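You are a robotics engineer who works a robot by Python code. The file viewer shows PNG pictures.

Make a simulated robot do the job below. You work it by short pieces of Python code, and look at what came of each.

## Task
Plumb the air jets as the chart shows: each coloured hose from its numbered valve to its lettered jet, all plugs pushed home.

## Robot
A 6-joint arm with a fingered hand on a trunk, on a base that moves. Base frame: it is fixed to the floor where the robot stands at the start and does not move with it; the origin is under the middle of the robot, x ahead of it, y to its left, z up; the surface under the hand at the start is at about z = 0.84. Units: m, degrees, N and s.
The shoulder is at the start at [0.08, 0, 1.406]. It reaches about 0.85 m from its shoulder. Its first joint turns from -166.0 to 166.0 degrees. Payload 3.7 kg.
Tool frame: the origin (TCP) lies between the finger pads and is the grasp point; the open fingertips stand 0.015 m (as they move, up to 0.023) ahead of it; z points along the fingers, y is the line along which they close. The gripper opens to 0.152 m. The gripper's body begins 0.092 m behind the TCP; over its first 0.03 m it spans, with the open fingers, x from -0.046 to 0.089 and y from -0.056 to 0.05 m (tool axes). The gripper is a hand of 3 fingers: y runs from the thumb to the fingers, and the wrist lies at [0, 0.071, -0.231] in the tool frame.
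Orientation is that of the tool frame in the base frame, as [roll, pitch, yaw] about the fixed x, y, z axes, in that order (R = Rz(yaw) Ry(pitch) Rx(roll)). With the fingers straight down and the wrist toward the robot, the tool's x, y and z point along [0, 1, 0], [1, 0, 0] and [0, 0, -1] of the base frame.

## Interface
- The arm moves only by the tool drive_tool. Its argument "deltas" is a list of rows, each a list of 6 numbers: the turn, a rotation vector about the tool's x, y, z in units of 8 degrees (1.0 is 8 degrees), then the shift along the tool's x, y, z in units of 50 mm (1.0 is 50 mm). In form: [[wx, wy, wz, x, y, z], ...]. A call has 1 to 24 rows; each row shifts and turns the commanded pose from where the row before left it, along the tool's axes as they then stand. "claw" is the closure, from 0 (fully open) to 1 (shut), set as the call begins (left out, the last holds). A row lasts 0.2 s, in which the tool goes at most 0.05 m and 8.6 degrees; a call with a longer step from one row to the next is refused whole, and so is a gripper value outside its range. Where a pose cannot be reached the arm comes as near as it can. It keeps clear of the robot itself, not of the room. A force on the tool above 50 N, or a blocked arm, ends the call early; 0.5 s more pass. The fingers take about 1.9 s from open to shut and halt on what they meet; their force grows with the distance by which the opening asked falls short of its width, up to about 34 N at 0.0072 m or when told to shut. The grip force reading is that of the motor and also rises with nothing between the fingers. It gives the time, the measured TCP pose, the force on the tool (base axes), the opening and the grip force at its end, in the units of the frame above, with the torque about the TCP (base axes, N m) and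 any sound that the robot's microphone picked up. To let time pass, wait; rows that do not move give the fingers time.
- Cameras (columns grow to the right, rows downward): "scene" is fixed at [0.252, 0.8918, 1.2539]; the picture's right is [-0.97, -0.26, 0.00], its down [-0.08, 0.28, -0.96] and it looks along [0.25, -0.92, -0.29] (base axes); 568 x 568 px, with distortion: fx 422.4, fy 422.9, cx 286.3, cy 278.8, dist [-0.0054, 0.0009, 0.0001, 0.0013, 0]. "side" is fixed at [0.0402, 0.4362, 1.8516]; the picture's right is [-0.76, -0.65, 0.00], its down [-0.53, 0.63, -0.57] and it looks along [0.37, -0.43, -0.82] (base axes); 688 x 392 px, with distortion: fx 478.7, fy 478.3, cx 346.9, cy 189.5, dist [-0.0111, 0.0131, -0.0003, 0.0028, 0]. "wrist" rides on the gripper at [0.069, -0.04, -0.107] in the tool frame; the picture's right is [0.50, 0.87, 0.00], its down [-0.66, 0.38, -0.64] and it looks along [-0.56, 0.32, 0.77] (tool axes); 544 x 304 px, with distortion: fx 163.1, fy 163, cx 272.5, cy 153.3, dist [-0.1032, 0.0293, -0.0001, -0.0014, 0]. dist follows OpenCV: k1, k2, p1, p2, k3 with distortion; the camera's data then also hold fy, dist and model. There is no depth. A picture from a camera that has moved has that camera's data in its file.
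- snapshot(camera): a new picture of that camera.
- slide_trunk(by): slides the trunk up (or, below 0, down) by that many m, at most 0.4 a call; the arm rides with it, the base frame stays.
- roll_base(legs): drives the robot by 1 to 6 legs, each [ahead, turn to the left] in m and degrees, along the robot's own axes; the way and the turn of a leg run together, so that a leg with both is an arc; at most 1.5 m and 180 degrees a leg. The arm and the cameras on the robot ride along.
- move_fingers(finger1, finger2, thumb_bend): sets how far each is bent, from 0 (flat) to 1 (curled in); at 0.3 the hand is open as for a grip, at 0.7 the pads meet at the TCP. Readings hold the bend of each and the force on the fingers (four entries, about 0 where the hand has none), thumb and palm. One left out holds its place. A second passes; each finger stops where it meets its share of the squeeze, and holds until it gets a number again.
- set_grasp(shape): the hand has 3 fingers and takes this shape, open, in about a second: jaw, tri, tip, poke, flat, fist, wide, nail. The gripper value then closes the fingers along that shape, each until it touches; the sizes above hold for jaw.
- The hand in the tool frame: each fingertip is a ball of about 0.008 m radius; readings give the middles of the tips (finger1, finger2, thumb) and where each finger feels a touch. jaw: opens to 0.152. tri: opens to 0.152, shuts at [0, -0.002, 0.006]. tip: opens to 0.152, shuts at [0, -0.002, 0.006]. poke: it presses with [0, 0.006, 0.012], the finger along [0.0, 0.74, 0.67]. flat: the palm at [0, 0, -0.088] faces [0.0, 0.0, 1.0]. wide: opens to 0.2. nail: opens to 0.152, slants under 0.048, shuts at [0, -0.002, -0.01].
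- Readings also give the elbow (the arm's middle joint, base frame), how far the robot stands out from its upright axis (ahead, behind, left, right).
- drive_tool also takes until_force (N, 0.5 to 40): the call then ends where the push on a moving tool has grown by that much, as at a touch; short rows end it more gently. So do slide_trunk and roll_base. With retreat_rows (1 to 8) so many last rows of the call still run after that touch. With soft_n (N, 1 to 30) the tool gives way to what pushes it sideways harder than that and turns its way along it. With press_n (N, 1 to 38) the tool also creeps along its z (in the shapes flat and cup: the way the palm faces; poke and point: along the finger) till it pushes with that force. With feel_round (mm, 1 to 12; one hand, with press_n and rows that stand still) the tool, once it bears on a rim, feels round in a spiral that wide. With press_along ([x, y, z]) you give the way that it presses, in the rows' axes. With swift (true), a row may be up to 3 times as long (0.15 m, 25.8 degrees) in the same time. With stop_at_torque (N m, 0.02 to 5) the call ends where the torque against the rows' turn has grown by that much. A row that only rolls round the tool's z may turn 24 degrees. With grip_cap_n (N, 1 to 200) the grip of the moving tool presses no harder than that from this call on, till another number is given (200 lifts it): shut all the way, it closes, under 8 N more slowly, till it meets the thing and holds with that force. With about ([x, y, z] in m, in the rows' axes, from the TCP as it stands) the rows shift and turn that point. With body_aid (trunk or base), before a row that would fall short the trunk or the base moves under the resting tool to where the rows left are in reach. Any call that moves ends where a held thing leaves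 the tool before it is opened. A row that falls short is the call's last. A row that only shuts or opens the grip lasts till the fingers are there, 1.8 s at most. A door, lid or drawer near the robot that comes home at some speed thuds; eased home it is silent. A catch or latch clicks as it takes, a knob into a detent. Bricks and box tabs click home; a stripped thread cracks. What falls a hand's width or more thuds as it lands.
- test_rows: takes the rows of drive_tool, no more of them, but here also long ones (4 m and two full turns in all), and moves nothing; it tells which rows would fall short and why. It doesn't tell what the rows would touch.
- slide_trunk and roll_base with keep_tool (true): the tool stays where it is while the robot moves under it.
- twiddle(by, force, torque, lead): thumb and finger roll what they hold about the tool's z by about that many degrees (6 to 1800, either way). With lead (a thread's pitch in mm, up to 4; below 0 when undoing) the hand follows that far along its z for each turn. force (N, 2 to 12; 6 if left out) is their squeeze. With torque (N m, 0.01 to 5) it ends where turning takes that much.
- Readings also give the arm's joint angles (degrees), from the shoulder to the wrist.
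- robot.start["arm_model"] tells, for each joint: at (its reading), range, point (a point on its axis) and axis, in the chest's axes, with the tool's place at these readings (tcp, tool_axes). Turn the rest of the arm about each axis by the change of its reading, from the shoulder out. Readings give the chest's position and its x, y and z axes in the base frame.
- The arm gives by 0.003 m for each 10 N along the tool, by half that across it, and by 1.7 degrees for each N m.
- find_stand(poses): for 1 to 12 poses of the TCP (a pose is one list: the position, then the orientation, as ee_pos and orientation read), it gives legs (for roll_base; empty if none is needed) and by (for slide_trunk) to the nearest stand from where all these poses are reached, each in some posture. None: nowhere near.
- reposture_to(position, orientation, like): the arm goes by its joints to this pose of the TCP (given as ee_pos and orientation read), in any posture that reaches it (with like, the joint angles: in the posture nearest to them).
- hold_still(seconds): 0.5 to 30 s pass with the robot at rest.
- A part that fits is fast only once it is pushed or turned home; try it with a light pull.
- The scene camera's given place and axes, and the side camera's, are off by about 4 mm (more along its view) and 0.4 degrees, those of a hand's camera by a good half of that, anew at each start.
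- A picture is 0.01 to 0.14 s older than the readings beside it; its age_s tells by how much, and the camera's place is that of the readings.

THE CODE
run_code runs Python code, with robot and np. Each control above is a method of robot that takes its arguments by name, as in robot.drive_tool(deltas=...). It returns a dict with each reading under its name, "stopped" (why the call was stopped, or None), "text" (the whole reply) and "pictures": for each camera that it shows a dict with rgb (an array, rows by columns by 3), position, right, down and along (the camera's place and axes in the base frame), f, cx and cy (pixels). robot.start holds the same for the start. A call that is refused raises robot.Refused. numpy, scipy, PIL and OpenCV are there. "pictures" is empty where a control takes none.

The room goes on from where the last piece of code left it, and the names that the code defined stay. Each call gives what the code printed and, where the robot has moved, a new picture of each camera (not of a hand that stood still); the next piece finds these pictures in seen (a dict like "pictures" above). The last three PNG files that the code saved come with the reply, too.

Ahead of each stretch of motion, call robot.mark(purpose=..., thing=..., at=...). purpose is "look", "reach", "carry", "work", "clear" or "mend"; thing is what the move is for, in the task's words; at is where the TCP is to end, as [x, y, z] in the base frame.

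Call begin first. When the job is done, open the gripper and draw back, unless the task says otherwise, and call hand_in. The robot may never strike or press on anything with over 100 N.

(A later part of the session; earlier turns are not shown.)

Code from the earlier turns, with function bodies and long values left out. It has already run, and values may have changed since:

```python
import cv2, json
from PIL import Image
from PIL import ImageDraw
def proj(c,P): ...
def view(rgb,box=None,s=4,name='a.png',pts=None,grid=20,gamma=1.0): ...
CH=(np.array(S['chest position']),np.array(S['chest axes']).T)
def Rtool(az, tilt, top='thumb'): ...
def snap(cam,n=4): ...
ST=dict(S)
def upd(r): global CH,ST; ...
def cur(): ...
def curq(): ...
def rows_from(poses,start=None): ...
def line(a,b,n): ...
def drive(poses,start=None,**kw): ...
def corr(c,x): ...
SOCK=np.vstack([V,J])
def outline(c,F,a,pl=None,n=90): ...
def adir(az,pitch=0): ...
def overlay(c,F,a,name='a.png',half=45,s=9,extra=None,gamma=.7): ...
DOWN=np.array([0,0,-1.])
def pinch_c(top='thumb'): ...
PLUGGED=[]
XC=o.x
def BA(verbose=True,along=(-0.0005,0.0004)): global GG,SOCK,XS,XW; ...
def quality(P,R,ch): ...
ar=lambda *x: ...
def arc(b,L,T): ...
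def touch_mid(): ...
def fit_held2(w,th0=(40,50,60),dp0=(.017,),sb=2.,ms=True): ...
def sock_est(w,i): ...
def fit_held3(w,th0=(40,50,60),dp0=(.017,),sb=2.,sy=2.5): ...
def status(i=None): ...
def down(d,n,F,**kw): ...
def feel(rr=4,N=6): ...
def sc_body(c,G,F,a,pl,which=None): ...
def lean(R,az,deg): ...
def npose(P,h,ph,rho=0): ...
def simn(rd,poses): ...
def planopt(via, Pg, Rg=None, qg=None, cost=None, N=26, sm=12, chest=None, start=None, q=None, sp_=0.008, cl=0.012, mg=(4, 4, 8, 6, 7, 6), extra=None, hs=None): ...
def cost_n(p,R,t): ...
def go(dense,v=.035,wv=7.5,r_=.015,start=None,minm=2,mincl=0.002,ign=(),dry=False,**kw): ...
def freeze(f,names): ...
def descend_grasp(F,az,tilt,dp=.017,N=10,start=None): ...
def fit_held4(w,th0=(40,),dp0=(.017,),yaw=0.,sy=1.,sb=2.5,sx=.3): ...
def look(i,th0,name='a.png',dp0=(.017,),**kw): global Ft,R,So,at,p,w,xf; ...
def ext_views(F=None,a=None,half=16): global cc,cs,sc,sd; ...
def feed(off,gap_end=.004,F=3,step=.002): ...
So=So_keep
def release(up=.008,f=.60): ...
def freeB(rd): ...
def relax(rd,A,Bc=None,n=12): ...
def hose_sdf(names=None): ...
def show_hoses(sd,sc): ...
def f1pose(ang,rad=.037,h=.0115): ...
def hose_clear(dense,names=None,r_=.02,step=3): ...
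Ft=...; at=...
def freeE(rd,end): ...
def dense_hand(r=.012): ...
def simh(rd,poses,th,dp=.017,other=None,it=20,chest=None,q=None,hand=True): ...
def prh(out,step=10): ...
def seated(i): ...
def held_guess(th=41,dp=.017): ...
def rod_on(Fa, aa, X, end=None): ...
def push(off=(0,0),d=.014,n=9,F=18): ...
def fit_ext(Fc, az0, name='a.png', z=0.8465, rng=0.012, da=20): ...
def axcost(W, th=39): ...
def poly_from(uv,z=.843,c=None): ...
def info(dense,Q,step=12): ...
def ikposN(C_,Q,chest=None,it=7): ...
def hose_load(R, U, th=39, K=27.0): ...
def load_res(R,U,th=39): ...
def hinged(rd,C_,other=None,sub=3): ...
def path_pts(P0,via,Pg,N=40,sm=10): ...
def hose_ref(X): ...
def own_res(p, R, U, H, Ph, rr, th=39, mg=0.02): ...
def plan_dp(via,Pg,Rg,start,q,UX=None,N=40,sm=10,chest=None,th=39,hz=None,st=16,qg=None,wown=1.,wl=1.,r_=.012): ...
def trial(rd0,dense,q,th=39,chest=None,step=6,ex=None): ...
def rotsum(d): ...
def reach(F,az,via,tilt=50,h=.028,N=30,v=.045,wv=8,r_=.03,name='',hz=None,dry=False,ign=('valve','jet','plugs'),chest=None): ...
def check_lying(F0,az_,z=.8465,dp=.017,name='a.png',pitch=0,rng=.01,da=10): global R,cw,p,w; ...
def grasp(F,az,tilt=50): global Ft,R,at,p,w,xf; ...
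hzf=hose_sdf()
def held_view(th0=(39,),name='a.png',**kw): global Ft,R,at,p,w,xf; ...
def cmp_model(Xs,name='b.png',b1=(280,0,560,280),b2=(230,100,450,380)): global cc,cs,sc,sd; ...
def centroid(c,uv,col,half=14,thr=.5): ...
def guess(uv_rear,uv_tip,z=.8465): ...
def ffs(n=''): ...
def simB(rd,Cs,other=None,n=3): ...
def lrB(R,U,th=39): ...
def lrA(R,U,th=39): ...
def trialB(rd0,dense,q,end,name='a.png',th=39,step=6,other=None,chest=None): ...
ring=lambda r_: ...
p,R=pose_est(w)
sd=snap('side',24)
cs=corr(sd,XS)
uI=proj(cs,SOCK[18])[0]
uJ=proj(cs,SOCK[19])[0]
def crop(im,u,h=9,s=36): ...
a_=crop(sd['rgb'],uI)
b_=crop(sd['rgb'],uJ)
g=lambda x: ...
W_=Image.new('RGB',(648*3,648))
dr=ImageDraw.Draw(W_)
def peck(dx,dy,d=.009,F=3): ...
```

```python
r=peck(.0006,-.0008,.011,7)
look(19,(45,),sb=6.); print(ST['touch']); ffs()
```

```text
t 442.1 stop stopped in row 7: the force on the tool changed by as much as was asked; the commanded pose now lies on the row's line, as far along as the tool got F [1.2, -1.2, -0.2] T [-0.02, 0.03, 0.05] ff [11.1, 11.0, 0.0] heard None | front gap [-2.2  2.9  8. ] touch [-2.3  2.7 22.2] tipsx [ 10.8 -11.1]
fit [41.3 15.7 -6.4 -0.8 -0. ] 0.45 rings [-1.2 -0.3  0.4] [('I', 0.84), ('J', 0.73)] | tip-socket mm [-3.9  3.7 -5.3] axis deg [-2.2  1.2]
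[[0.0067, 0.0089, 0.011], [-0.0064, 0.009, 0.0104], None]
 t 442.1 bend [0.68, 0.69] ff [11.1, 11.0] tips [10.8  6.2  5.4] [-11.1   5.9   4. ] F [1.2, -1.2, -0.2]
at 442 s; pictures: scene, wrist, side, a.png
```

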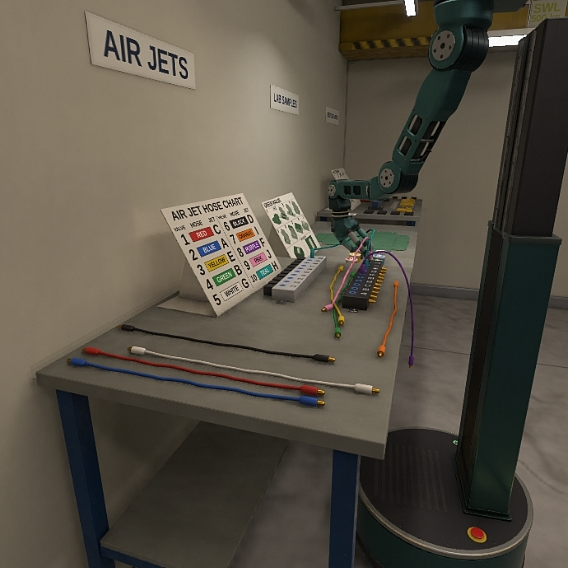

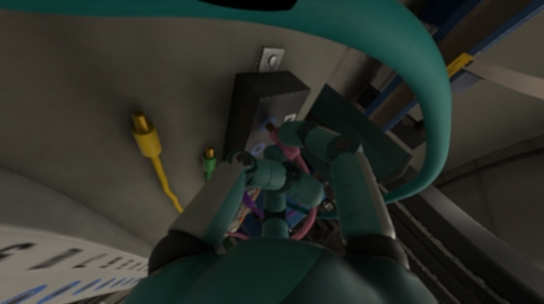

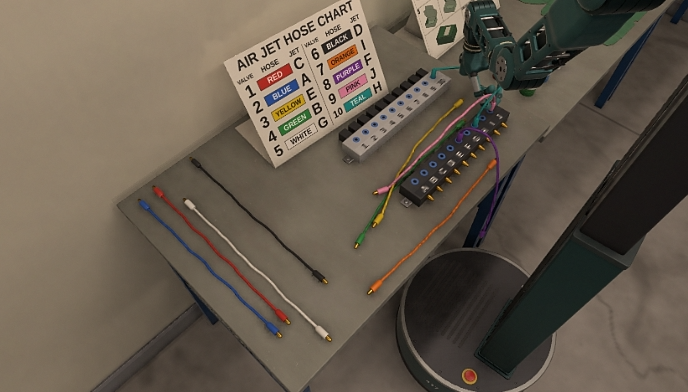

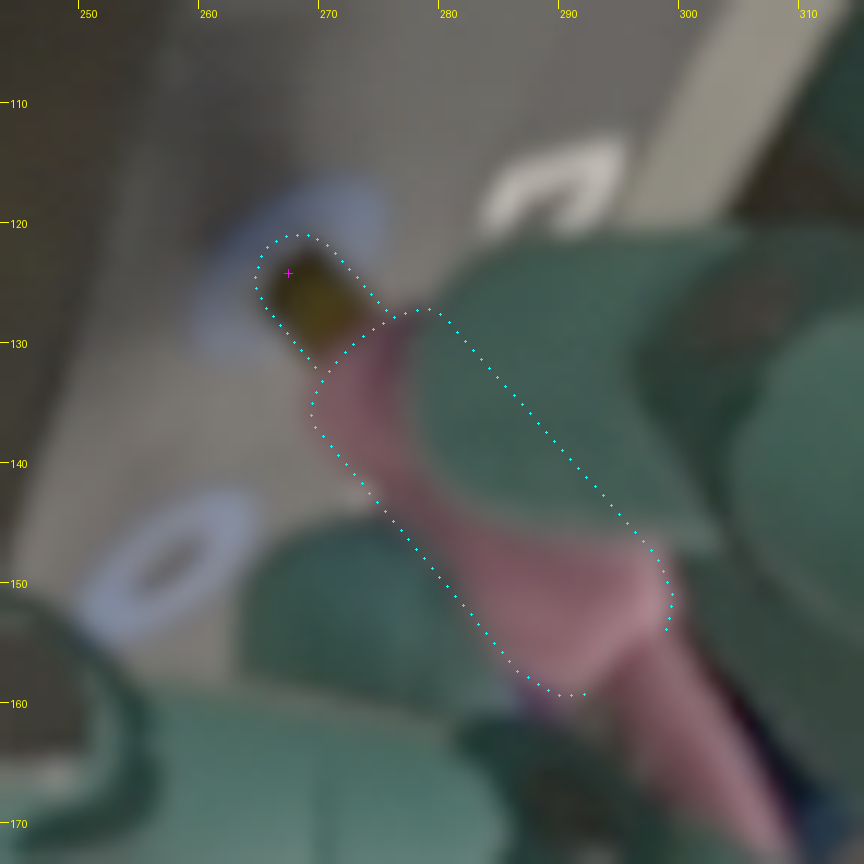

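```python
r=push((-.0006,.0008),.014,8,16); ffs(); print(ST['touch'])
w=snap('wrist',4); view(w['rgb'],(235,95,325,185),9,'a.png',gamma=.6)
```

```text
t 444.3 stop None F [1.4, 0.2, 11.0] T [0.0, 0.14, -0.03] ff [12.2, 12.0, 0.0] heard None | front gap [-0.7  1.3  0.1] touch [ 0.6  0.8 14.1] tipsx [ 10.8 -11.1]
 t 444.3 bend [0.69, 0.69] ff [12.2, 12.0] tips [10.8  6.2  5.4] [-11.1   5.9   4. ] F [1.4, 0.2, 11.0]
[[0.006, 0.0093, 0.009], [-0.0063, 0.0091, 0.0103], None]
at 444 s; pictures: scene, wrist, side, a.png
```

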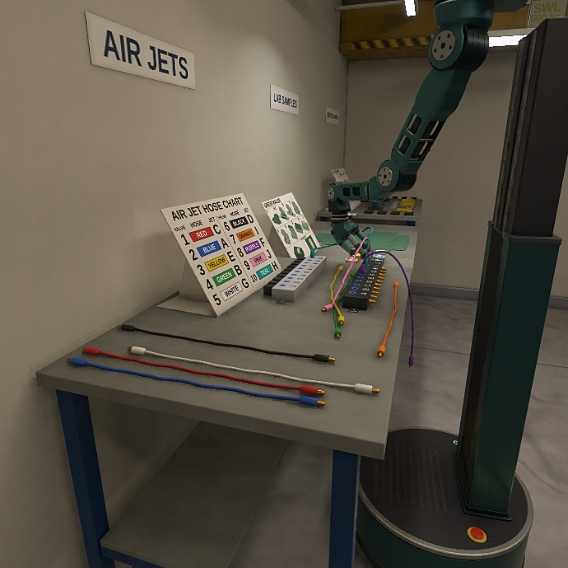

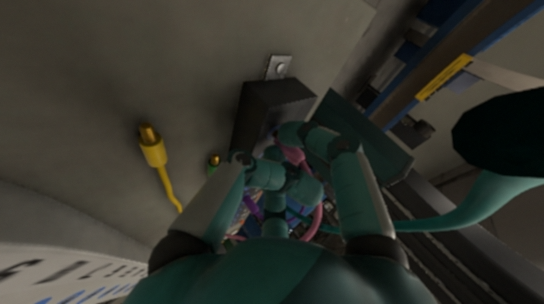

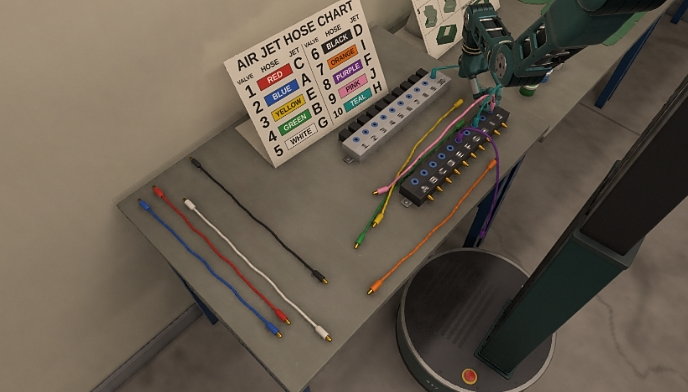

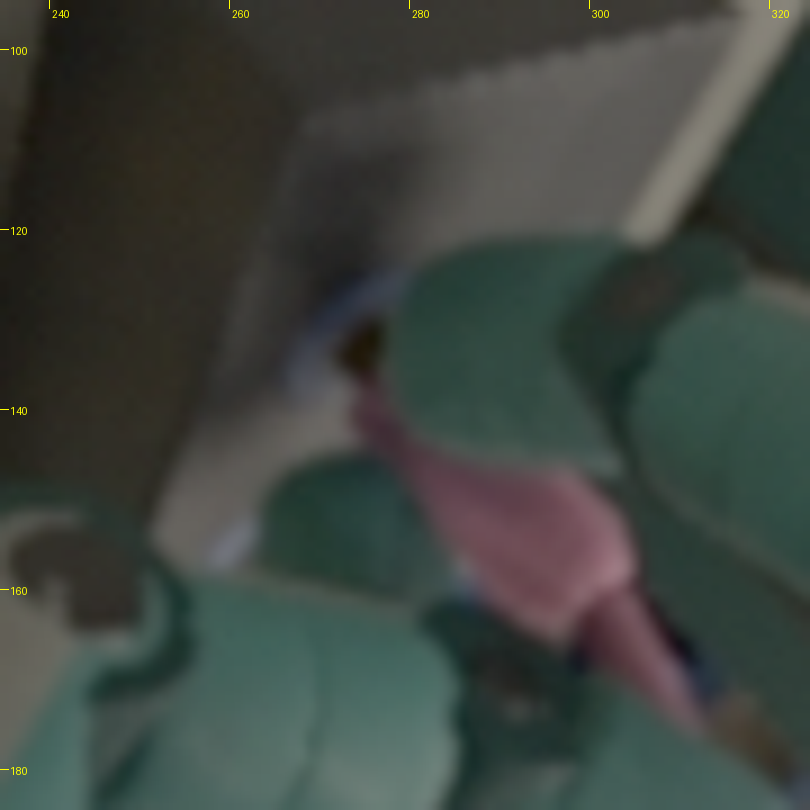

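```python
p,R=cur(); r=drive([(p+[0,0,.0025],R),(p+[0,0,.005],R)]); status()
r=upd(robot.move_fingers(finger1=.645,finger2=.645)); ffs()
p,R=cur(); mv=adir(162)*.0055+[0,0,.0085]; r=drive([(p+mv/2,R),(p+mv,R)])
w=snap('wrist',6); p,R,So2,obs,cw=sock_est(w,19); pc=p+R@pinch_c(); print('tips - socket',np.round((pc-So)*1000,1),np.round((So2-So)*1000,1))
overlay(cw,So+[0,0,.0055],DOWN,'a.png',half=36,s=12,gamma=.55)
```

```text
t 445.0 stop None pos [0.3597, -0.5426, 0.8909] rpy [136.3, -0.4, -107.9] F [3.0, -1.5, -1.6] w 0.0367 ff 12.6 q [44.4, 22.0, 0.0, 61.5, -1.8, -86.7, 155.8] chest [0.0746, -0.2973, 1.474]
t 445.0 stop None F [3.0, -1.5, -1.6] T [0.02, 0.0, -0.03] ff [13.1, 12.6, 0.0] heard None | front gap [-0.9  2.7  0.2] touch [ 0.1  2.3 13.4] tipsx [ 10.8 -11.1]
 t 446.2 bend [0.64, 0.64] ff [0.1, 0.1] tips [17.3 10.3  5.8] [-17.4  10.2   5.9] F [0.1, 0.4, -0.5]
t 446.9 stop None pos [0.3532, -0.5402, 0.9003] rpy [136.5, -0.4, -108.0] F [0.0, -0.6, 0.2] w 0.0374 ff 0.1 q [44.8, 20.3, 0.0, 66.2, -1.8, -89.6, 155.4] chest [0.0732, -0.2965, 1.4738]
tips - socket [-4.9  3.4 26.6] [ 0.6 -0.  -0.4]
at 447 s; pictures: scene, wrist, side, a.png
```

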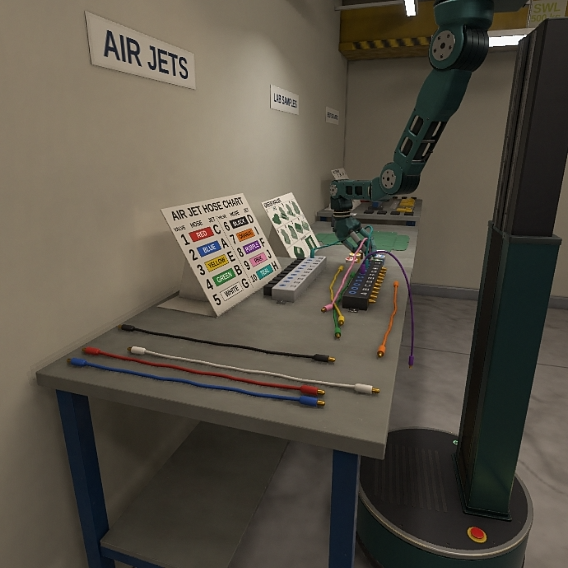

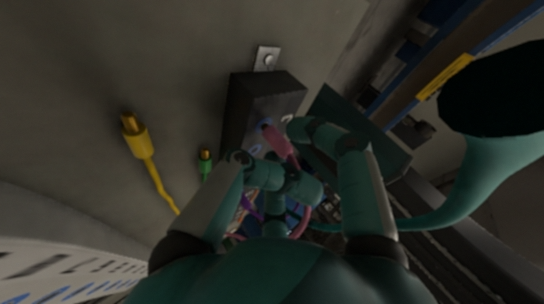

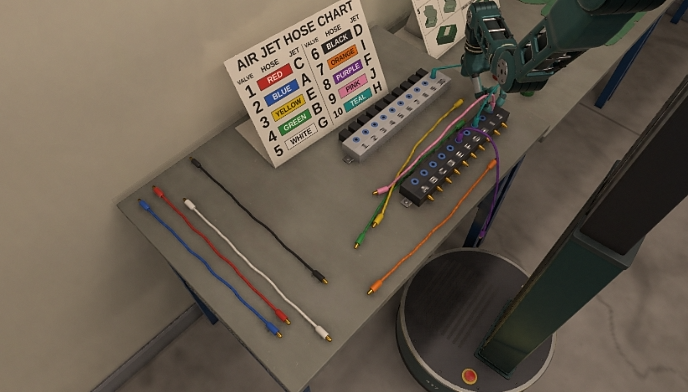

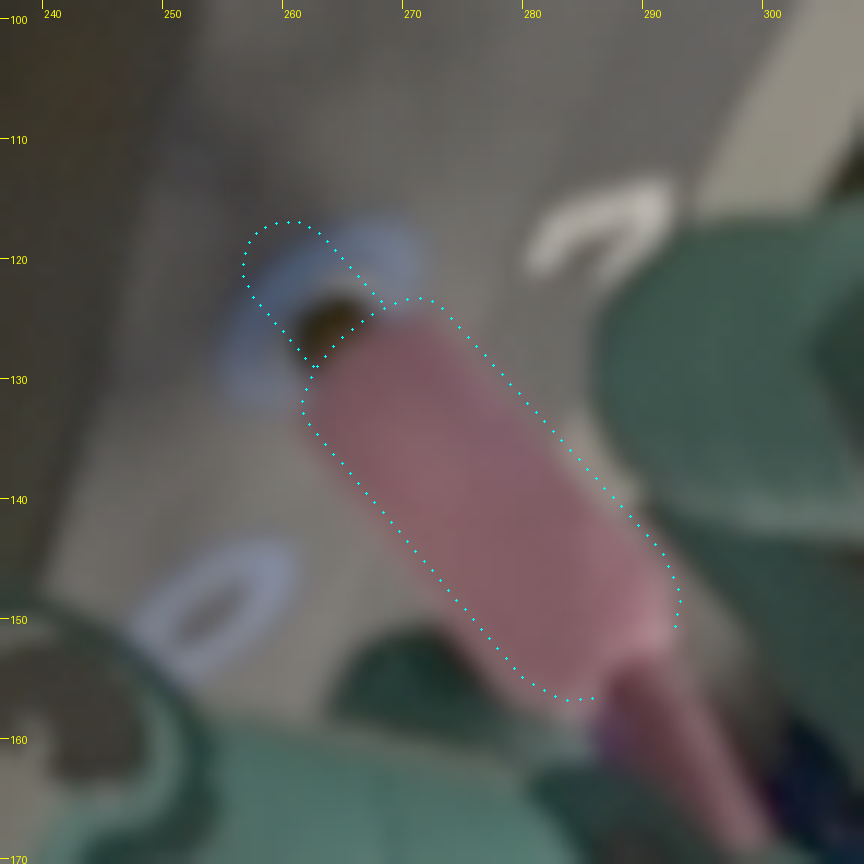

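```python
p,R=cur(); r=drive([(p+ar(.0011,-.0014,-.001),R)])
r=upd(robot.move_fingers(finger1=1,finger2=1)); status(); ffs()
if min(ST['finger forces'][:2])<15: r=upd(robot.move_fingers(finger1=1,finger2=1)); status()
r=push((0,0),.014,8,22); ffs(); print(ST['touch'])
w=snap('wrist',4); view(w['rgb'],(235,95,325,185),9,'a.png',gamma=.6)
```

```text
t 447.5 stop None pos [0.3536, -0.5421, 0.8981] rpy [136.3, -0.3, -108.1] F [0.1, -0.1, -0.1] w 0.0372 ff 0.0 q [44.8, 21.0, 0.0, 64.9, -1.8, -89.0, 155.4] chest [0.0735, -0.2967, 1.4738]
t 448.7 stop None F [0.0, -0.4, 0.2] T [0.03, 0.02, 0.0] ff [16.1, 16.0, 0.0] heard None | front gap [-6.7  3.1  7.5] touch [-0.8  2.3 23. ] tipsx [ 10.2 -13.3]
 t 448.7 bend [0.69, 0.66] ff [16.1, 16.0] tips [10.2  6.3  3.9] [-13.3   8.8   6.5] F [0.0, -0.4, 0.2]
t 450.9 stop None F [-3.9, 0.0, 15.8] T [0.1, 0.09, 0.0] ff [15.6, 15.1, 0.0] heard snap | front gap [-6.9  1.6 -1. ] touch [-0.8  0.8 15.2] tipsx [ 10.2 -13.8]
 t 450.9 bend [0.69, 0.66] ff [15.6, 15.1] tips [10.2  6.3  3.9] [-13.8   7.8   4.6] F [-3.9, 0.0, 15.8]
[[0.0054, 0.0062, 0.0051], [-0.008, 0.0085, 0.0047], None]
at 451 s; pictures: scene, wrist, side, a.png
```

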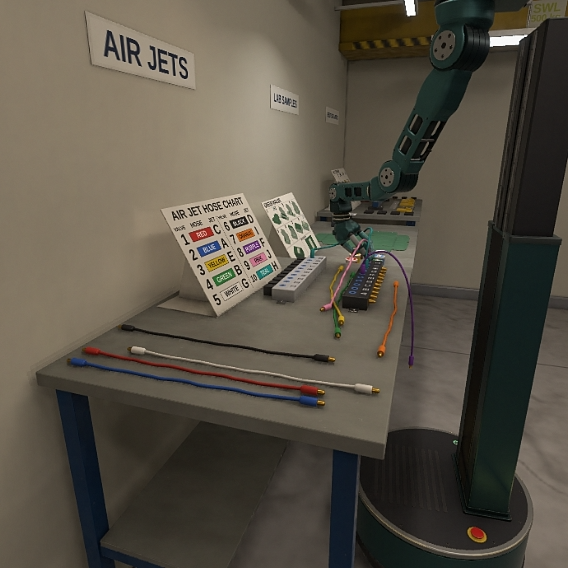

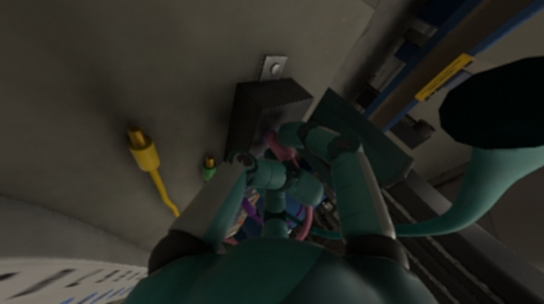

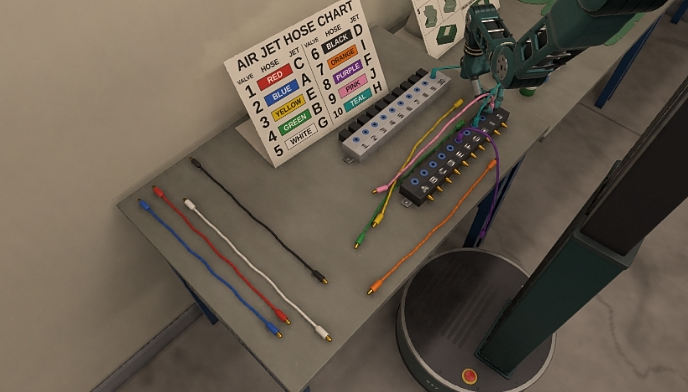

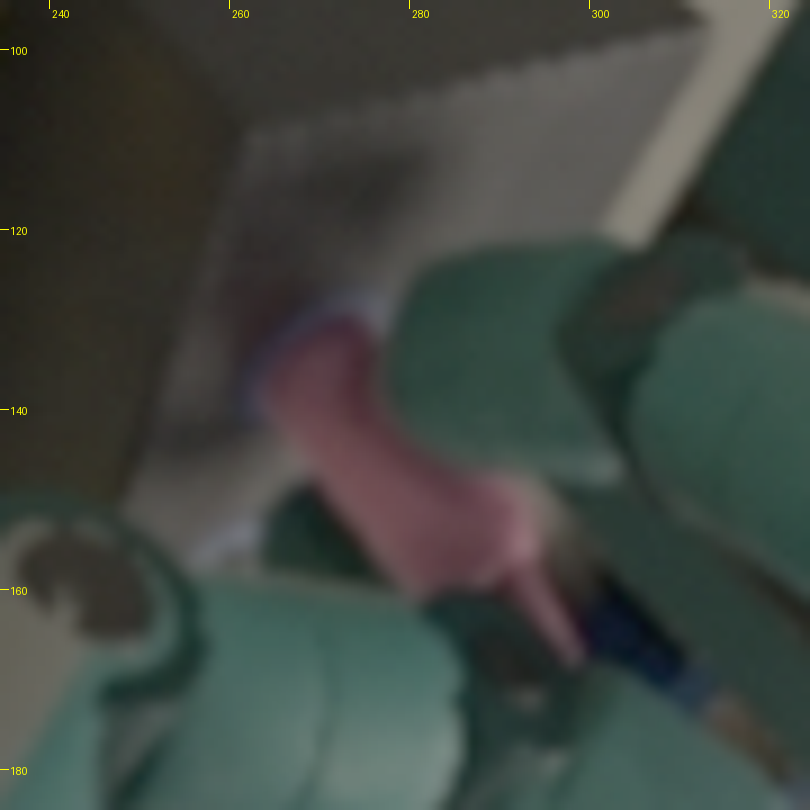

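```python
r=release(.007,.60); PLUGGED.append(19)
sd=snap('side',8); sc=snap('scene',8); cs=corr(sd,XS); cc=corr(sc,XC); cc['cx']+=1.
view(sd['rgb'],(335,70,525,260),6,'b.png',grid=10); view(sc['rgb'],(290,215,410,345),8,'c.png',grid=10)
```

```text
t 451.8 stop None F [-0.8, -3.3, 0.8] T [0.01, -0.03, 0.04] ff [18.2, 15.1, 0.1] heard None | front gap [-7.5  2.5  0.6] touch [-0.1  1.9 16. ] tipsx [ 10.2 -13.8]
bend [0.6, 0.59, 1.0] forces [0.0, 0.0, 0.0, 0.0, 0.0, 0.0] tips [[0.0255, 0.0141, 0.0058], [-0.0233, 0.014, 0.0067], [0.0006, 0.029, -0.0402]] {}
at 453 s; pictures: scene, wrist, side, b.png, c.png
```

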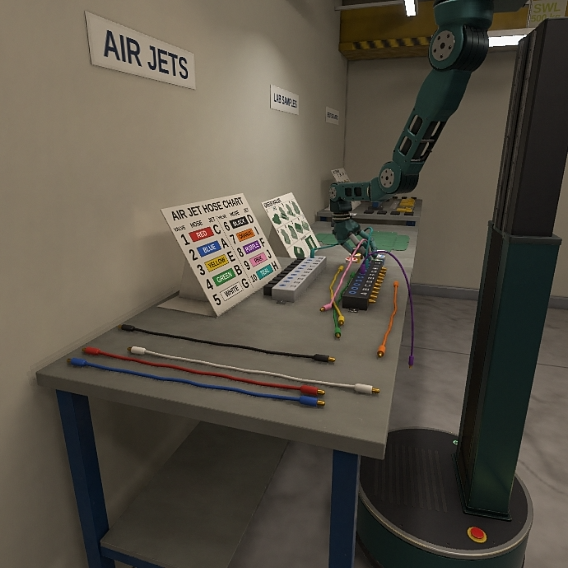

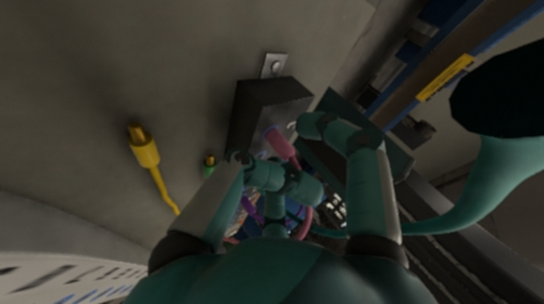

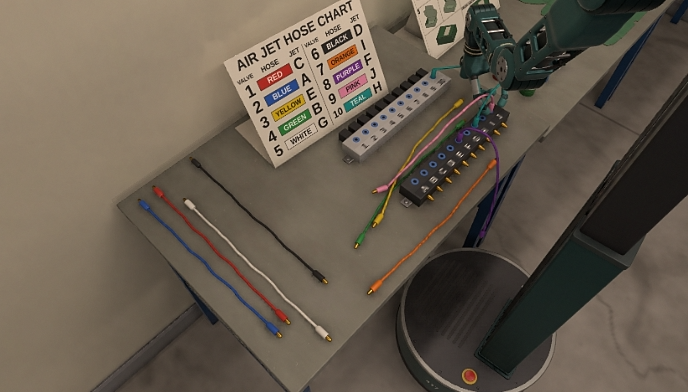

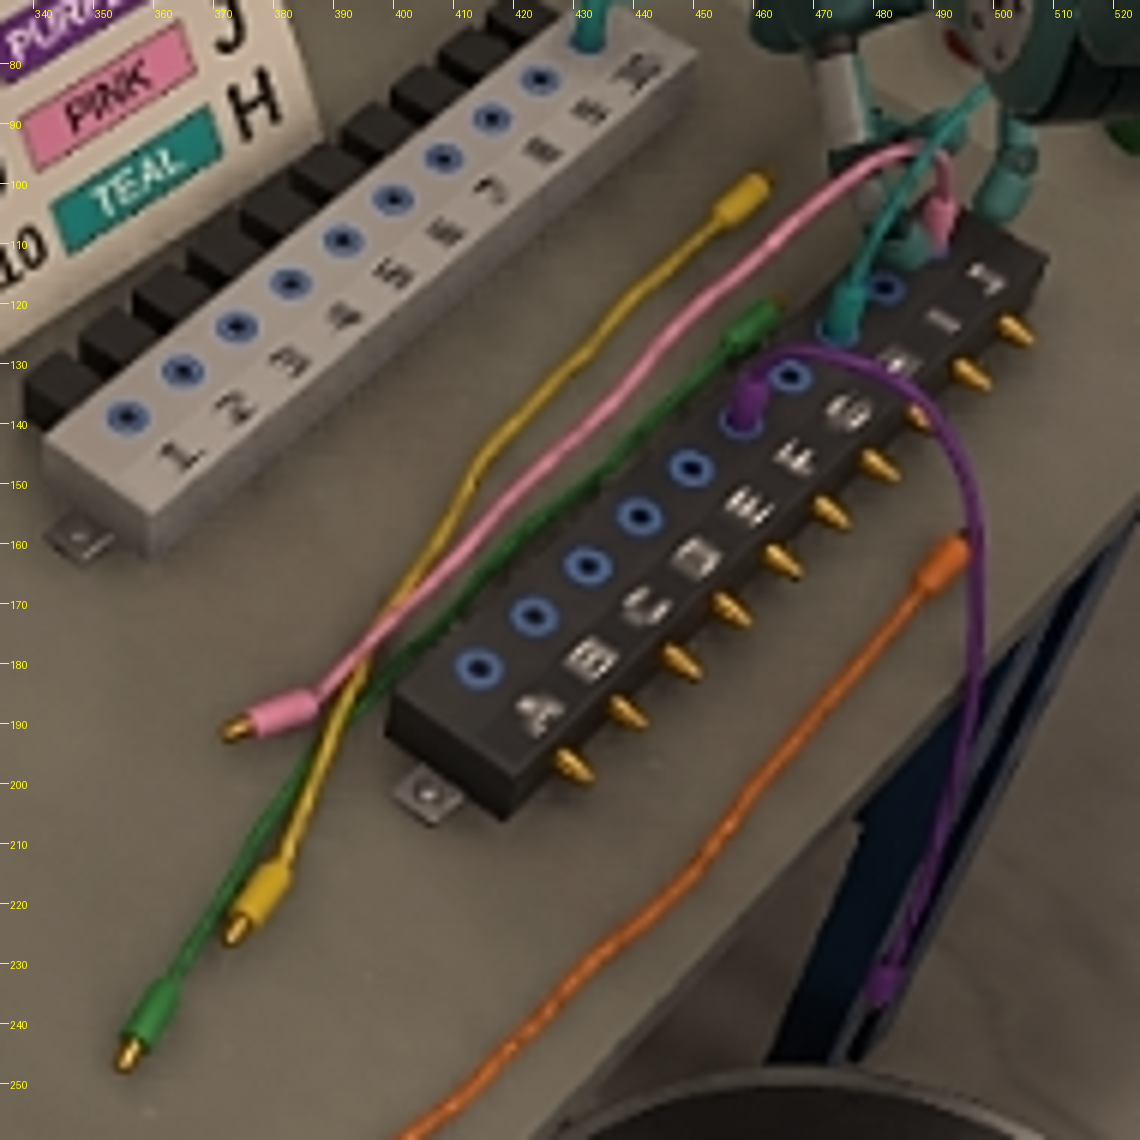

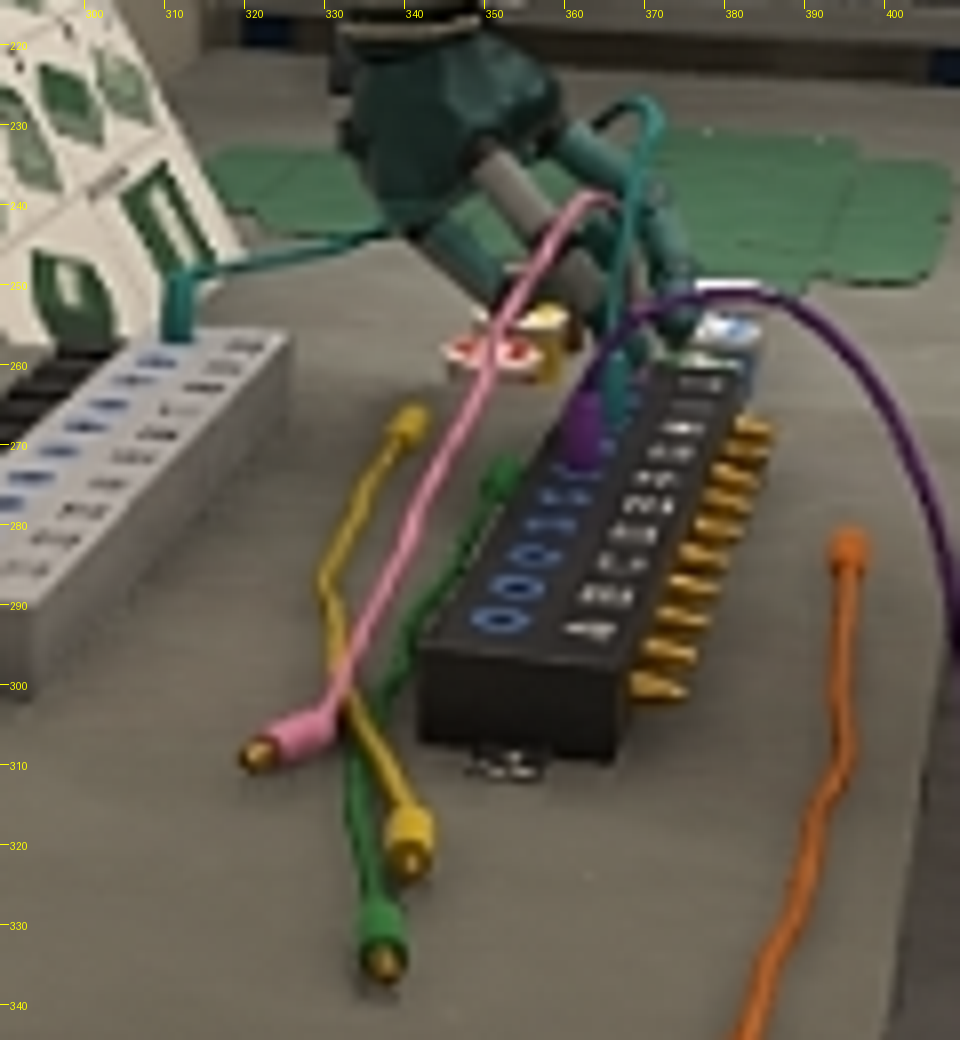

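```python
p,R=cur(); Pn=ar(.45,-.20,1.0); Rn_=Rtool(80,5); print(quality(Pn,Rn_,CH))
via=[p+adir(-18)*.02+[0,0,.012],p+adir(-10)*.06+[0,0,.05],ar(.45,-.46,1.02),ar(.45,-.33,1.03)]
d,Q=plan_dp(via,Pn,Rn_,(p,R),curq(),None,N=26,hz=hzf,r_=.028); info(d,Q,12); print(hose_clear(d,r_=.028,step=10))
robot.mark(purpose='reach',thing='other plug of the pink hose',at=[.43,-.15,.86])
k1=len(d)*5//10
r=go(d[:k1],.035,7,r_=.028,ign=('jet','plugs'))
sd=snap('side',8); sc=snap('scene',8); cs=corr(sd,XS); cc=corr(sc,XC); cc['cx']+=1.
view(sd['rgb'],(335,50,525,240),6,'b.png',grid=10); view(sc['rgb'],(290,205,410,335),8,'c.png',grid=10)
```

```text
(np.float64(12.736872739971346), array([   1.0584,   -0.3455,  118.2737,   45.2644, -102.2631,  117.4211]), np.float64(0.1209048228324078))
dp cost 22.6
[ 0.353 -0.542  0.89 ] head  165 pitch -85 xz 0.01 [ 45.  21.  63.  -2. -87. 155.]
[ 0.387 -0.55   0.916] head   11 pitch -87 xz -0.01 [ 43.  21.  72.   2. -90. 149.]
[ 0.414 -0.545  0.945] head    6 pitch -81 xz -0.02 [ 41.  19.  82.   7. -95. 144.]
[ 0.428 -0.515  0.973] head   14 pitch -76 xz -0.03 [  38.   16.   95.   11. -100.  141.]
[ 0.441 -0.483  1.   ] head   19 pitch -71 xz -0.03 [  34.   13.  105.   16. -105.  139.]
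[ 0.45  -0.448  1.021] head   25 pitch -66 xz -0.02 [  31.   10.  114.   21. -108.  137.]
[ 0.45  -0.404  1.024] head   33 pitch -61 xz -0.01 [  27.    6.  120.   26. -108.  135.]
[ 0.45  -0.361  1.028] head   42 pitch -58 xz -0.01 [  22.    3.  124.   30. -108.  133.]
[ 0.45  -0.317  1.027] head   52 pitch -54 xz -0.01 [  17.    1.  126.   35. -107.  130.]
[ 0.45  -0.275  1.017] head   63 pitch -51 xz -0.01 [  11.   -0.  124.   39. -106.  126.]
[ 0.45  -0.232  1.007] head   72 pitch -48 xz -0.01 [   5.   -1.  121.   43. -104.  121.]
[(-0.015, 13), (0.012, 2), (0.019, 2), (0.043, 1), (0.058, 4), (0.08, 4), (0.102, 0), (0.109, 4), (0.112, 4), (0.123, 5), (0.135, 5), (0.15, 5), (0.169, 5), (0.172, 16)]
rows 9 margin 7.0 step 8.6 q3min 65 {'table': (0.052, 0, 0), 'jet': (0.0167, 0, 0), 'plugs': (0.0053, 0, 9)} qend [  30.    9.  116.   22. -108.  137.]
t 455.1 stop None pos [0.4492, -0.4352, 1.0209] rpy [165.9, 0.8, -63.6] F [0.6, 0.1, -0.3] w 0.0388 ff 0.0 q [29.5, 8.9, 0.0, 115.7, 22.3, -107.9, 136.4] chest [0.0738, -0.2967, 1.4733]
at 455 s; pictures: scene, wrist, side, b.png, c.png
```

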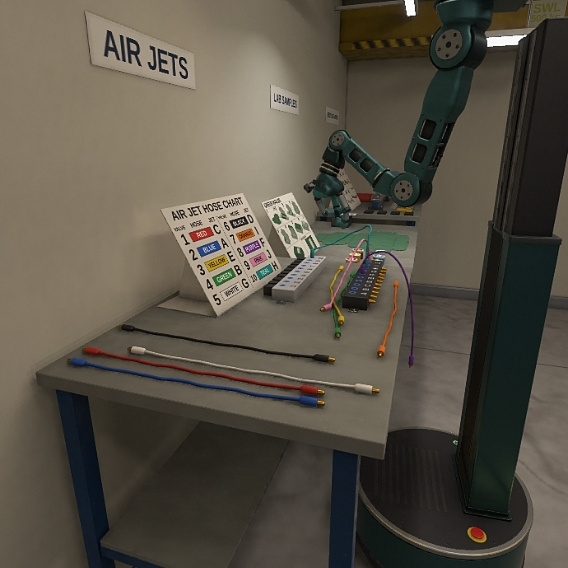

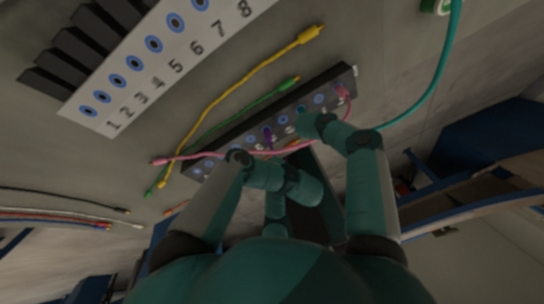

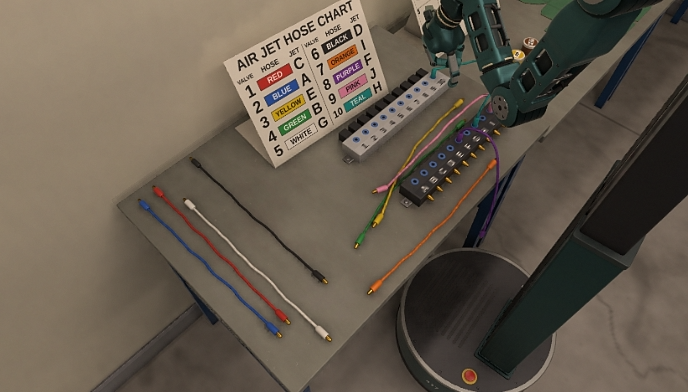

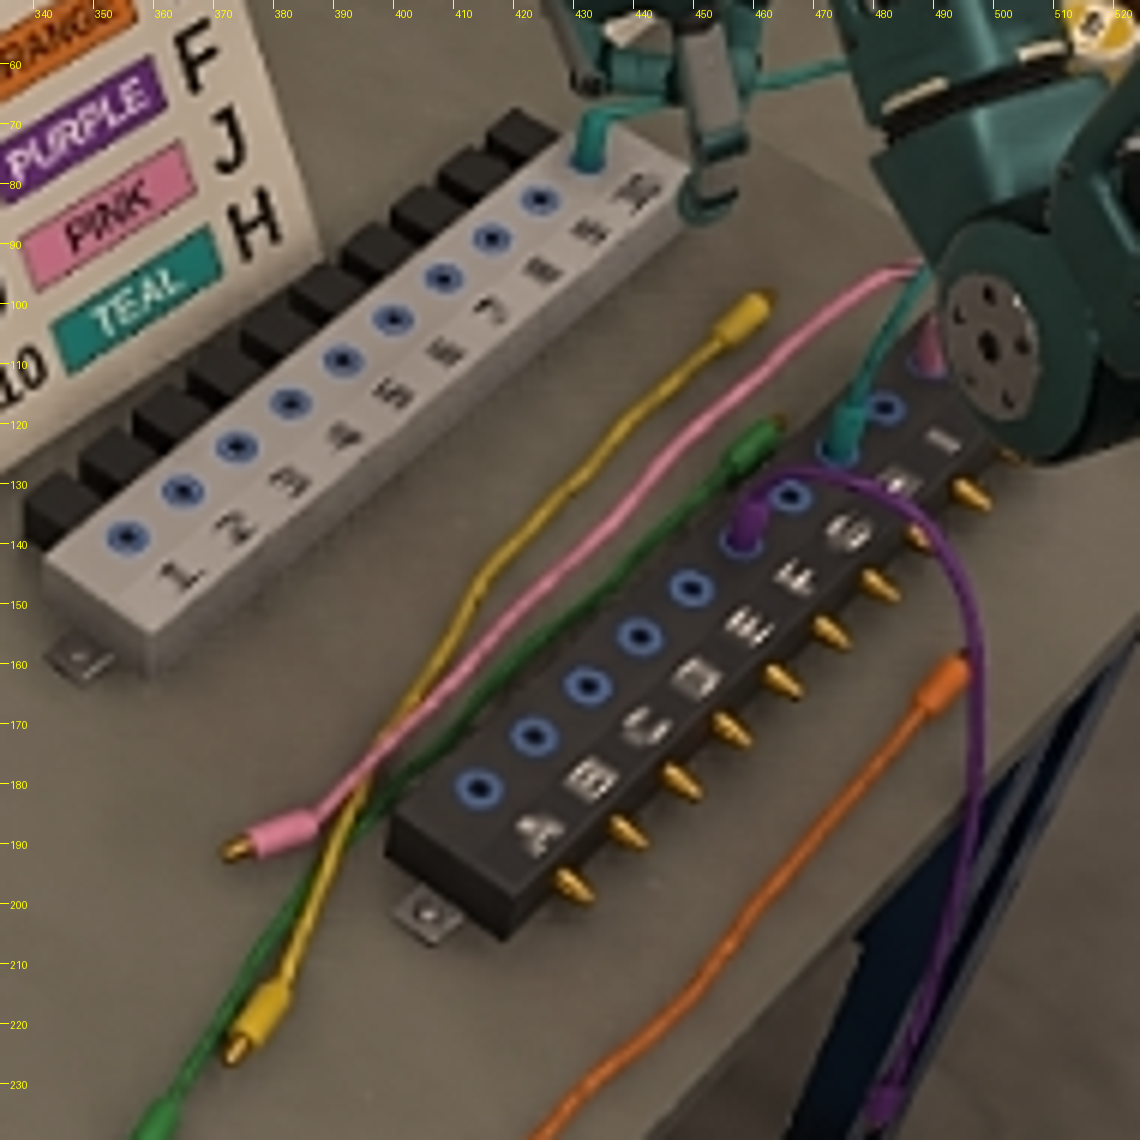

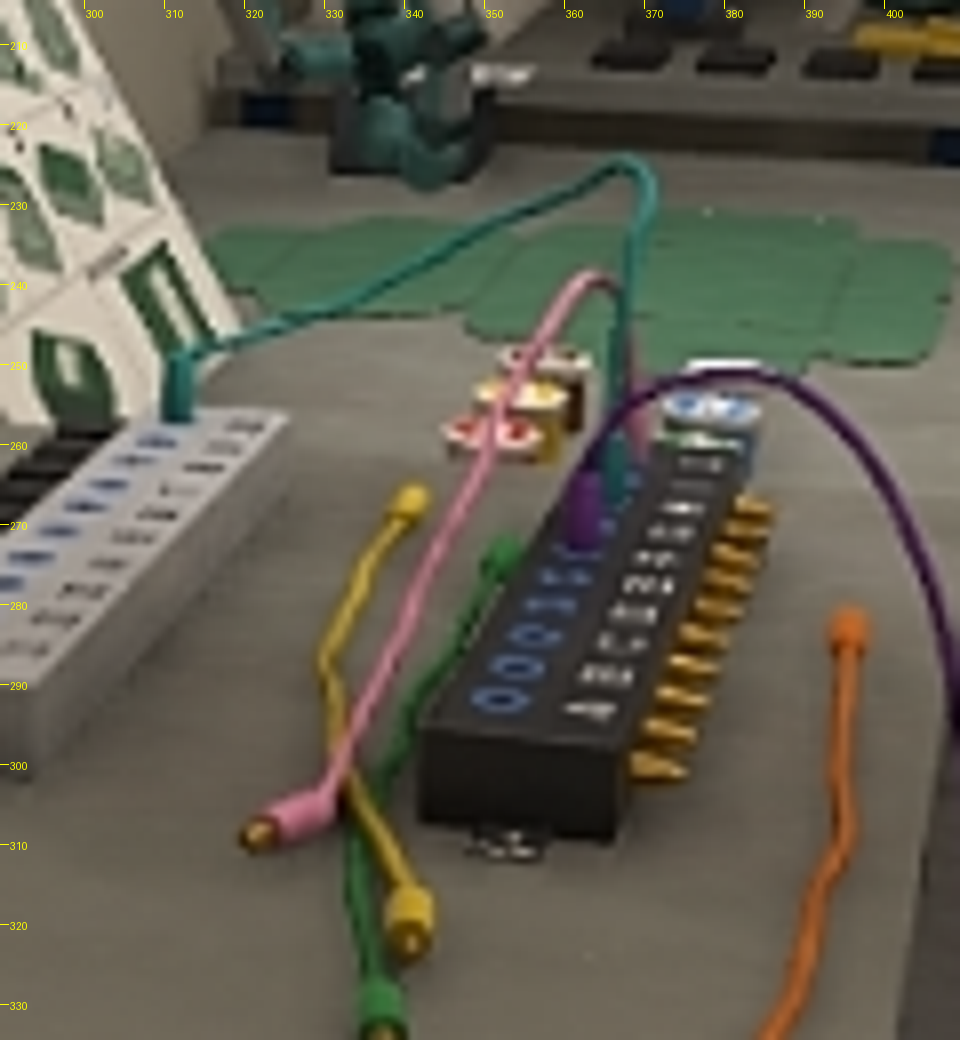

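```python
import inspect, time
sd=snap('side',6); sc=snap('scene',6); w=snap('wrist',4)
view(sd['rgb'],None,2,'a.png',grid=40); view(sc['rgb'],(100,150,520,450),3,'b.png',grid=40); view(w['rgb'],None,2.5,'c.png',grid=40)
```

```text
at 455 s; pictures: a.png, b.png, c.png
```

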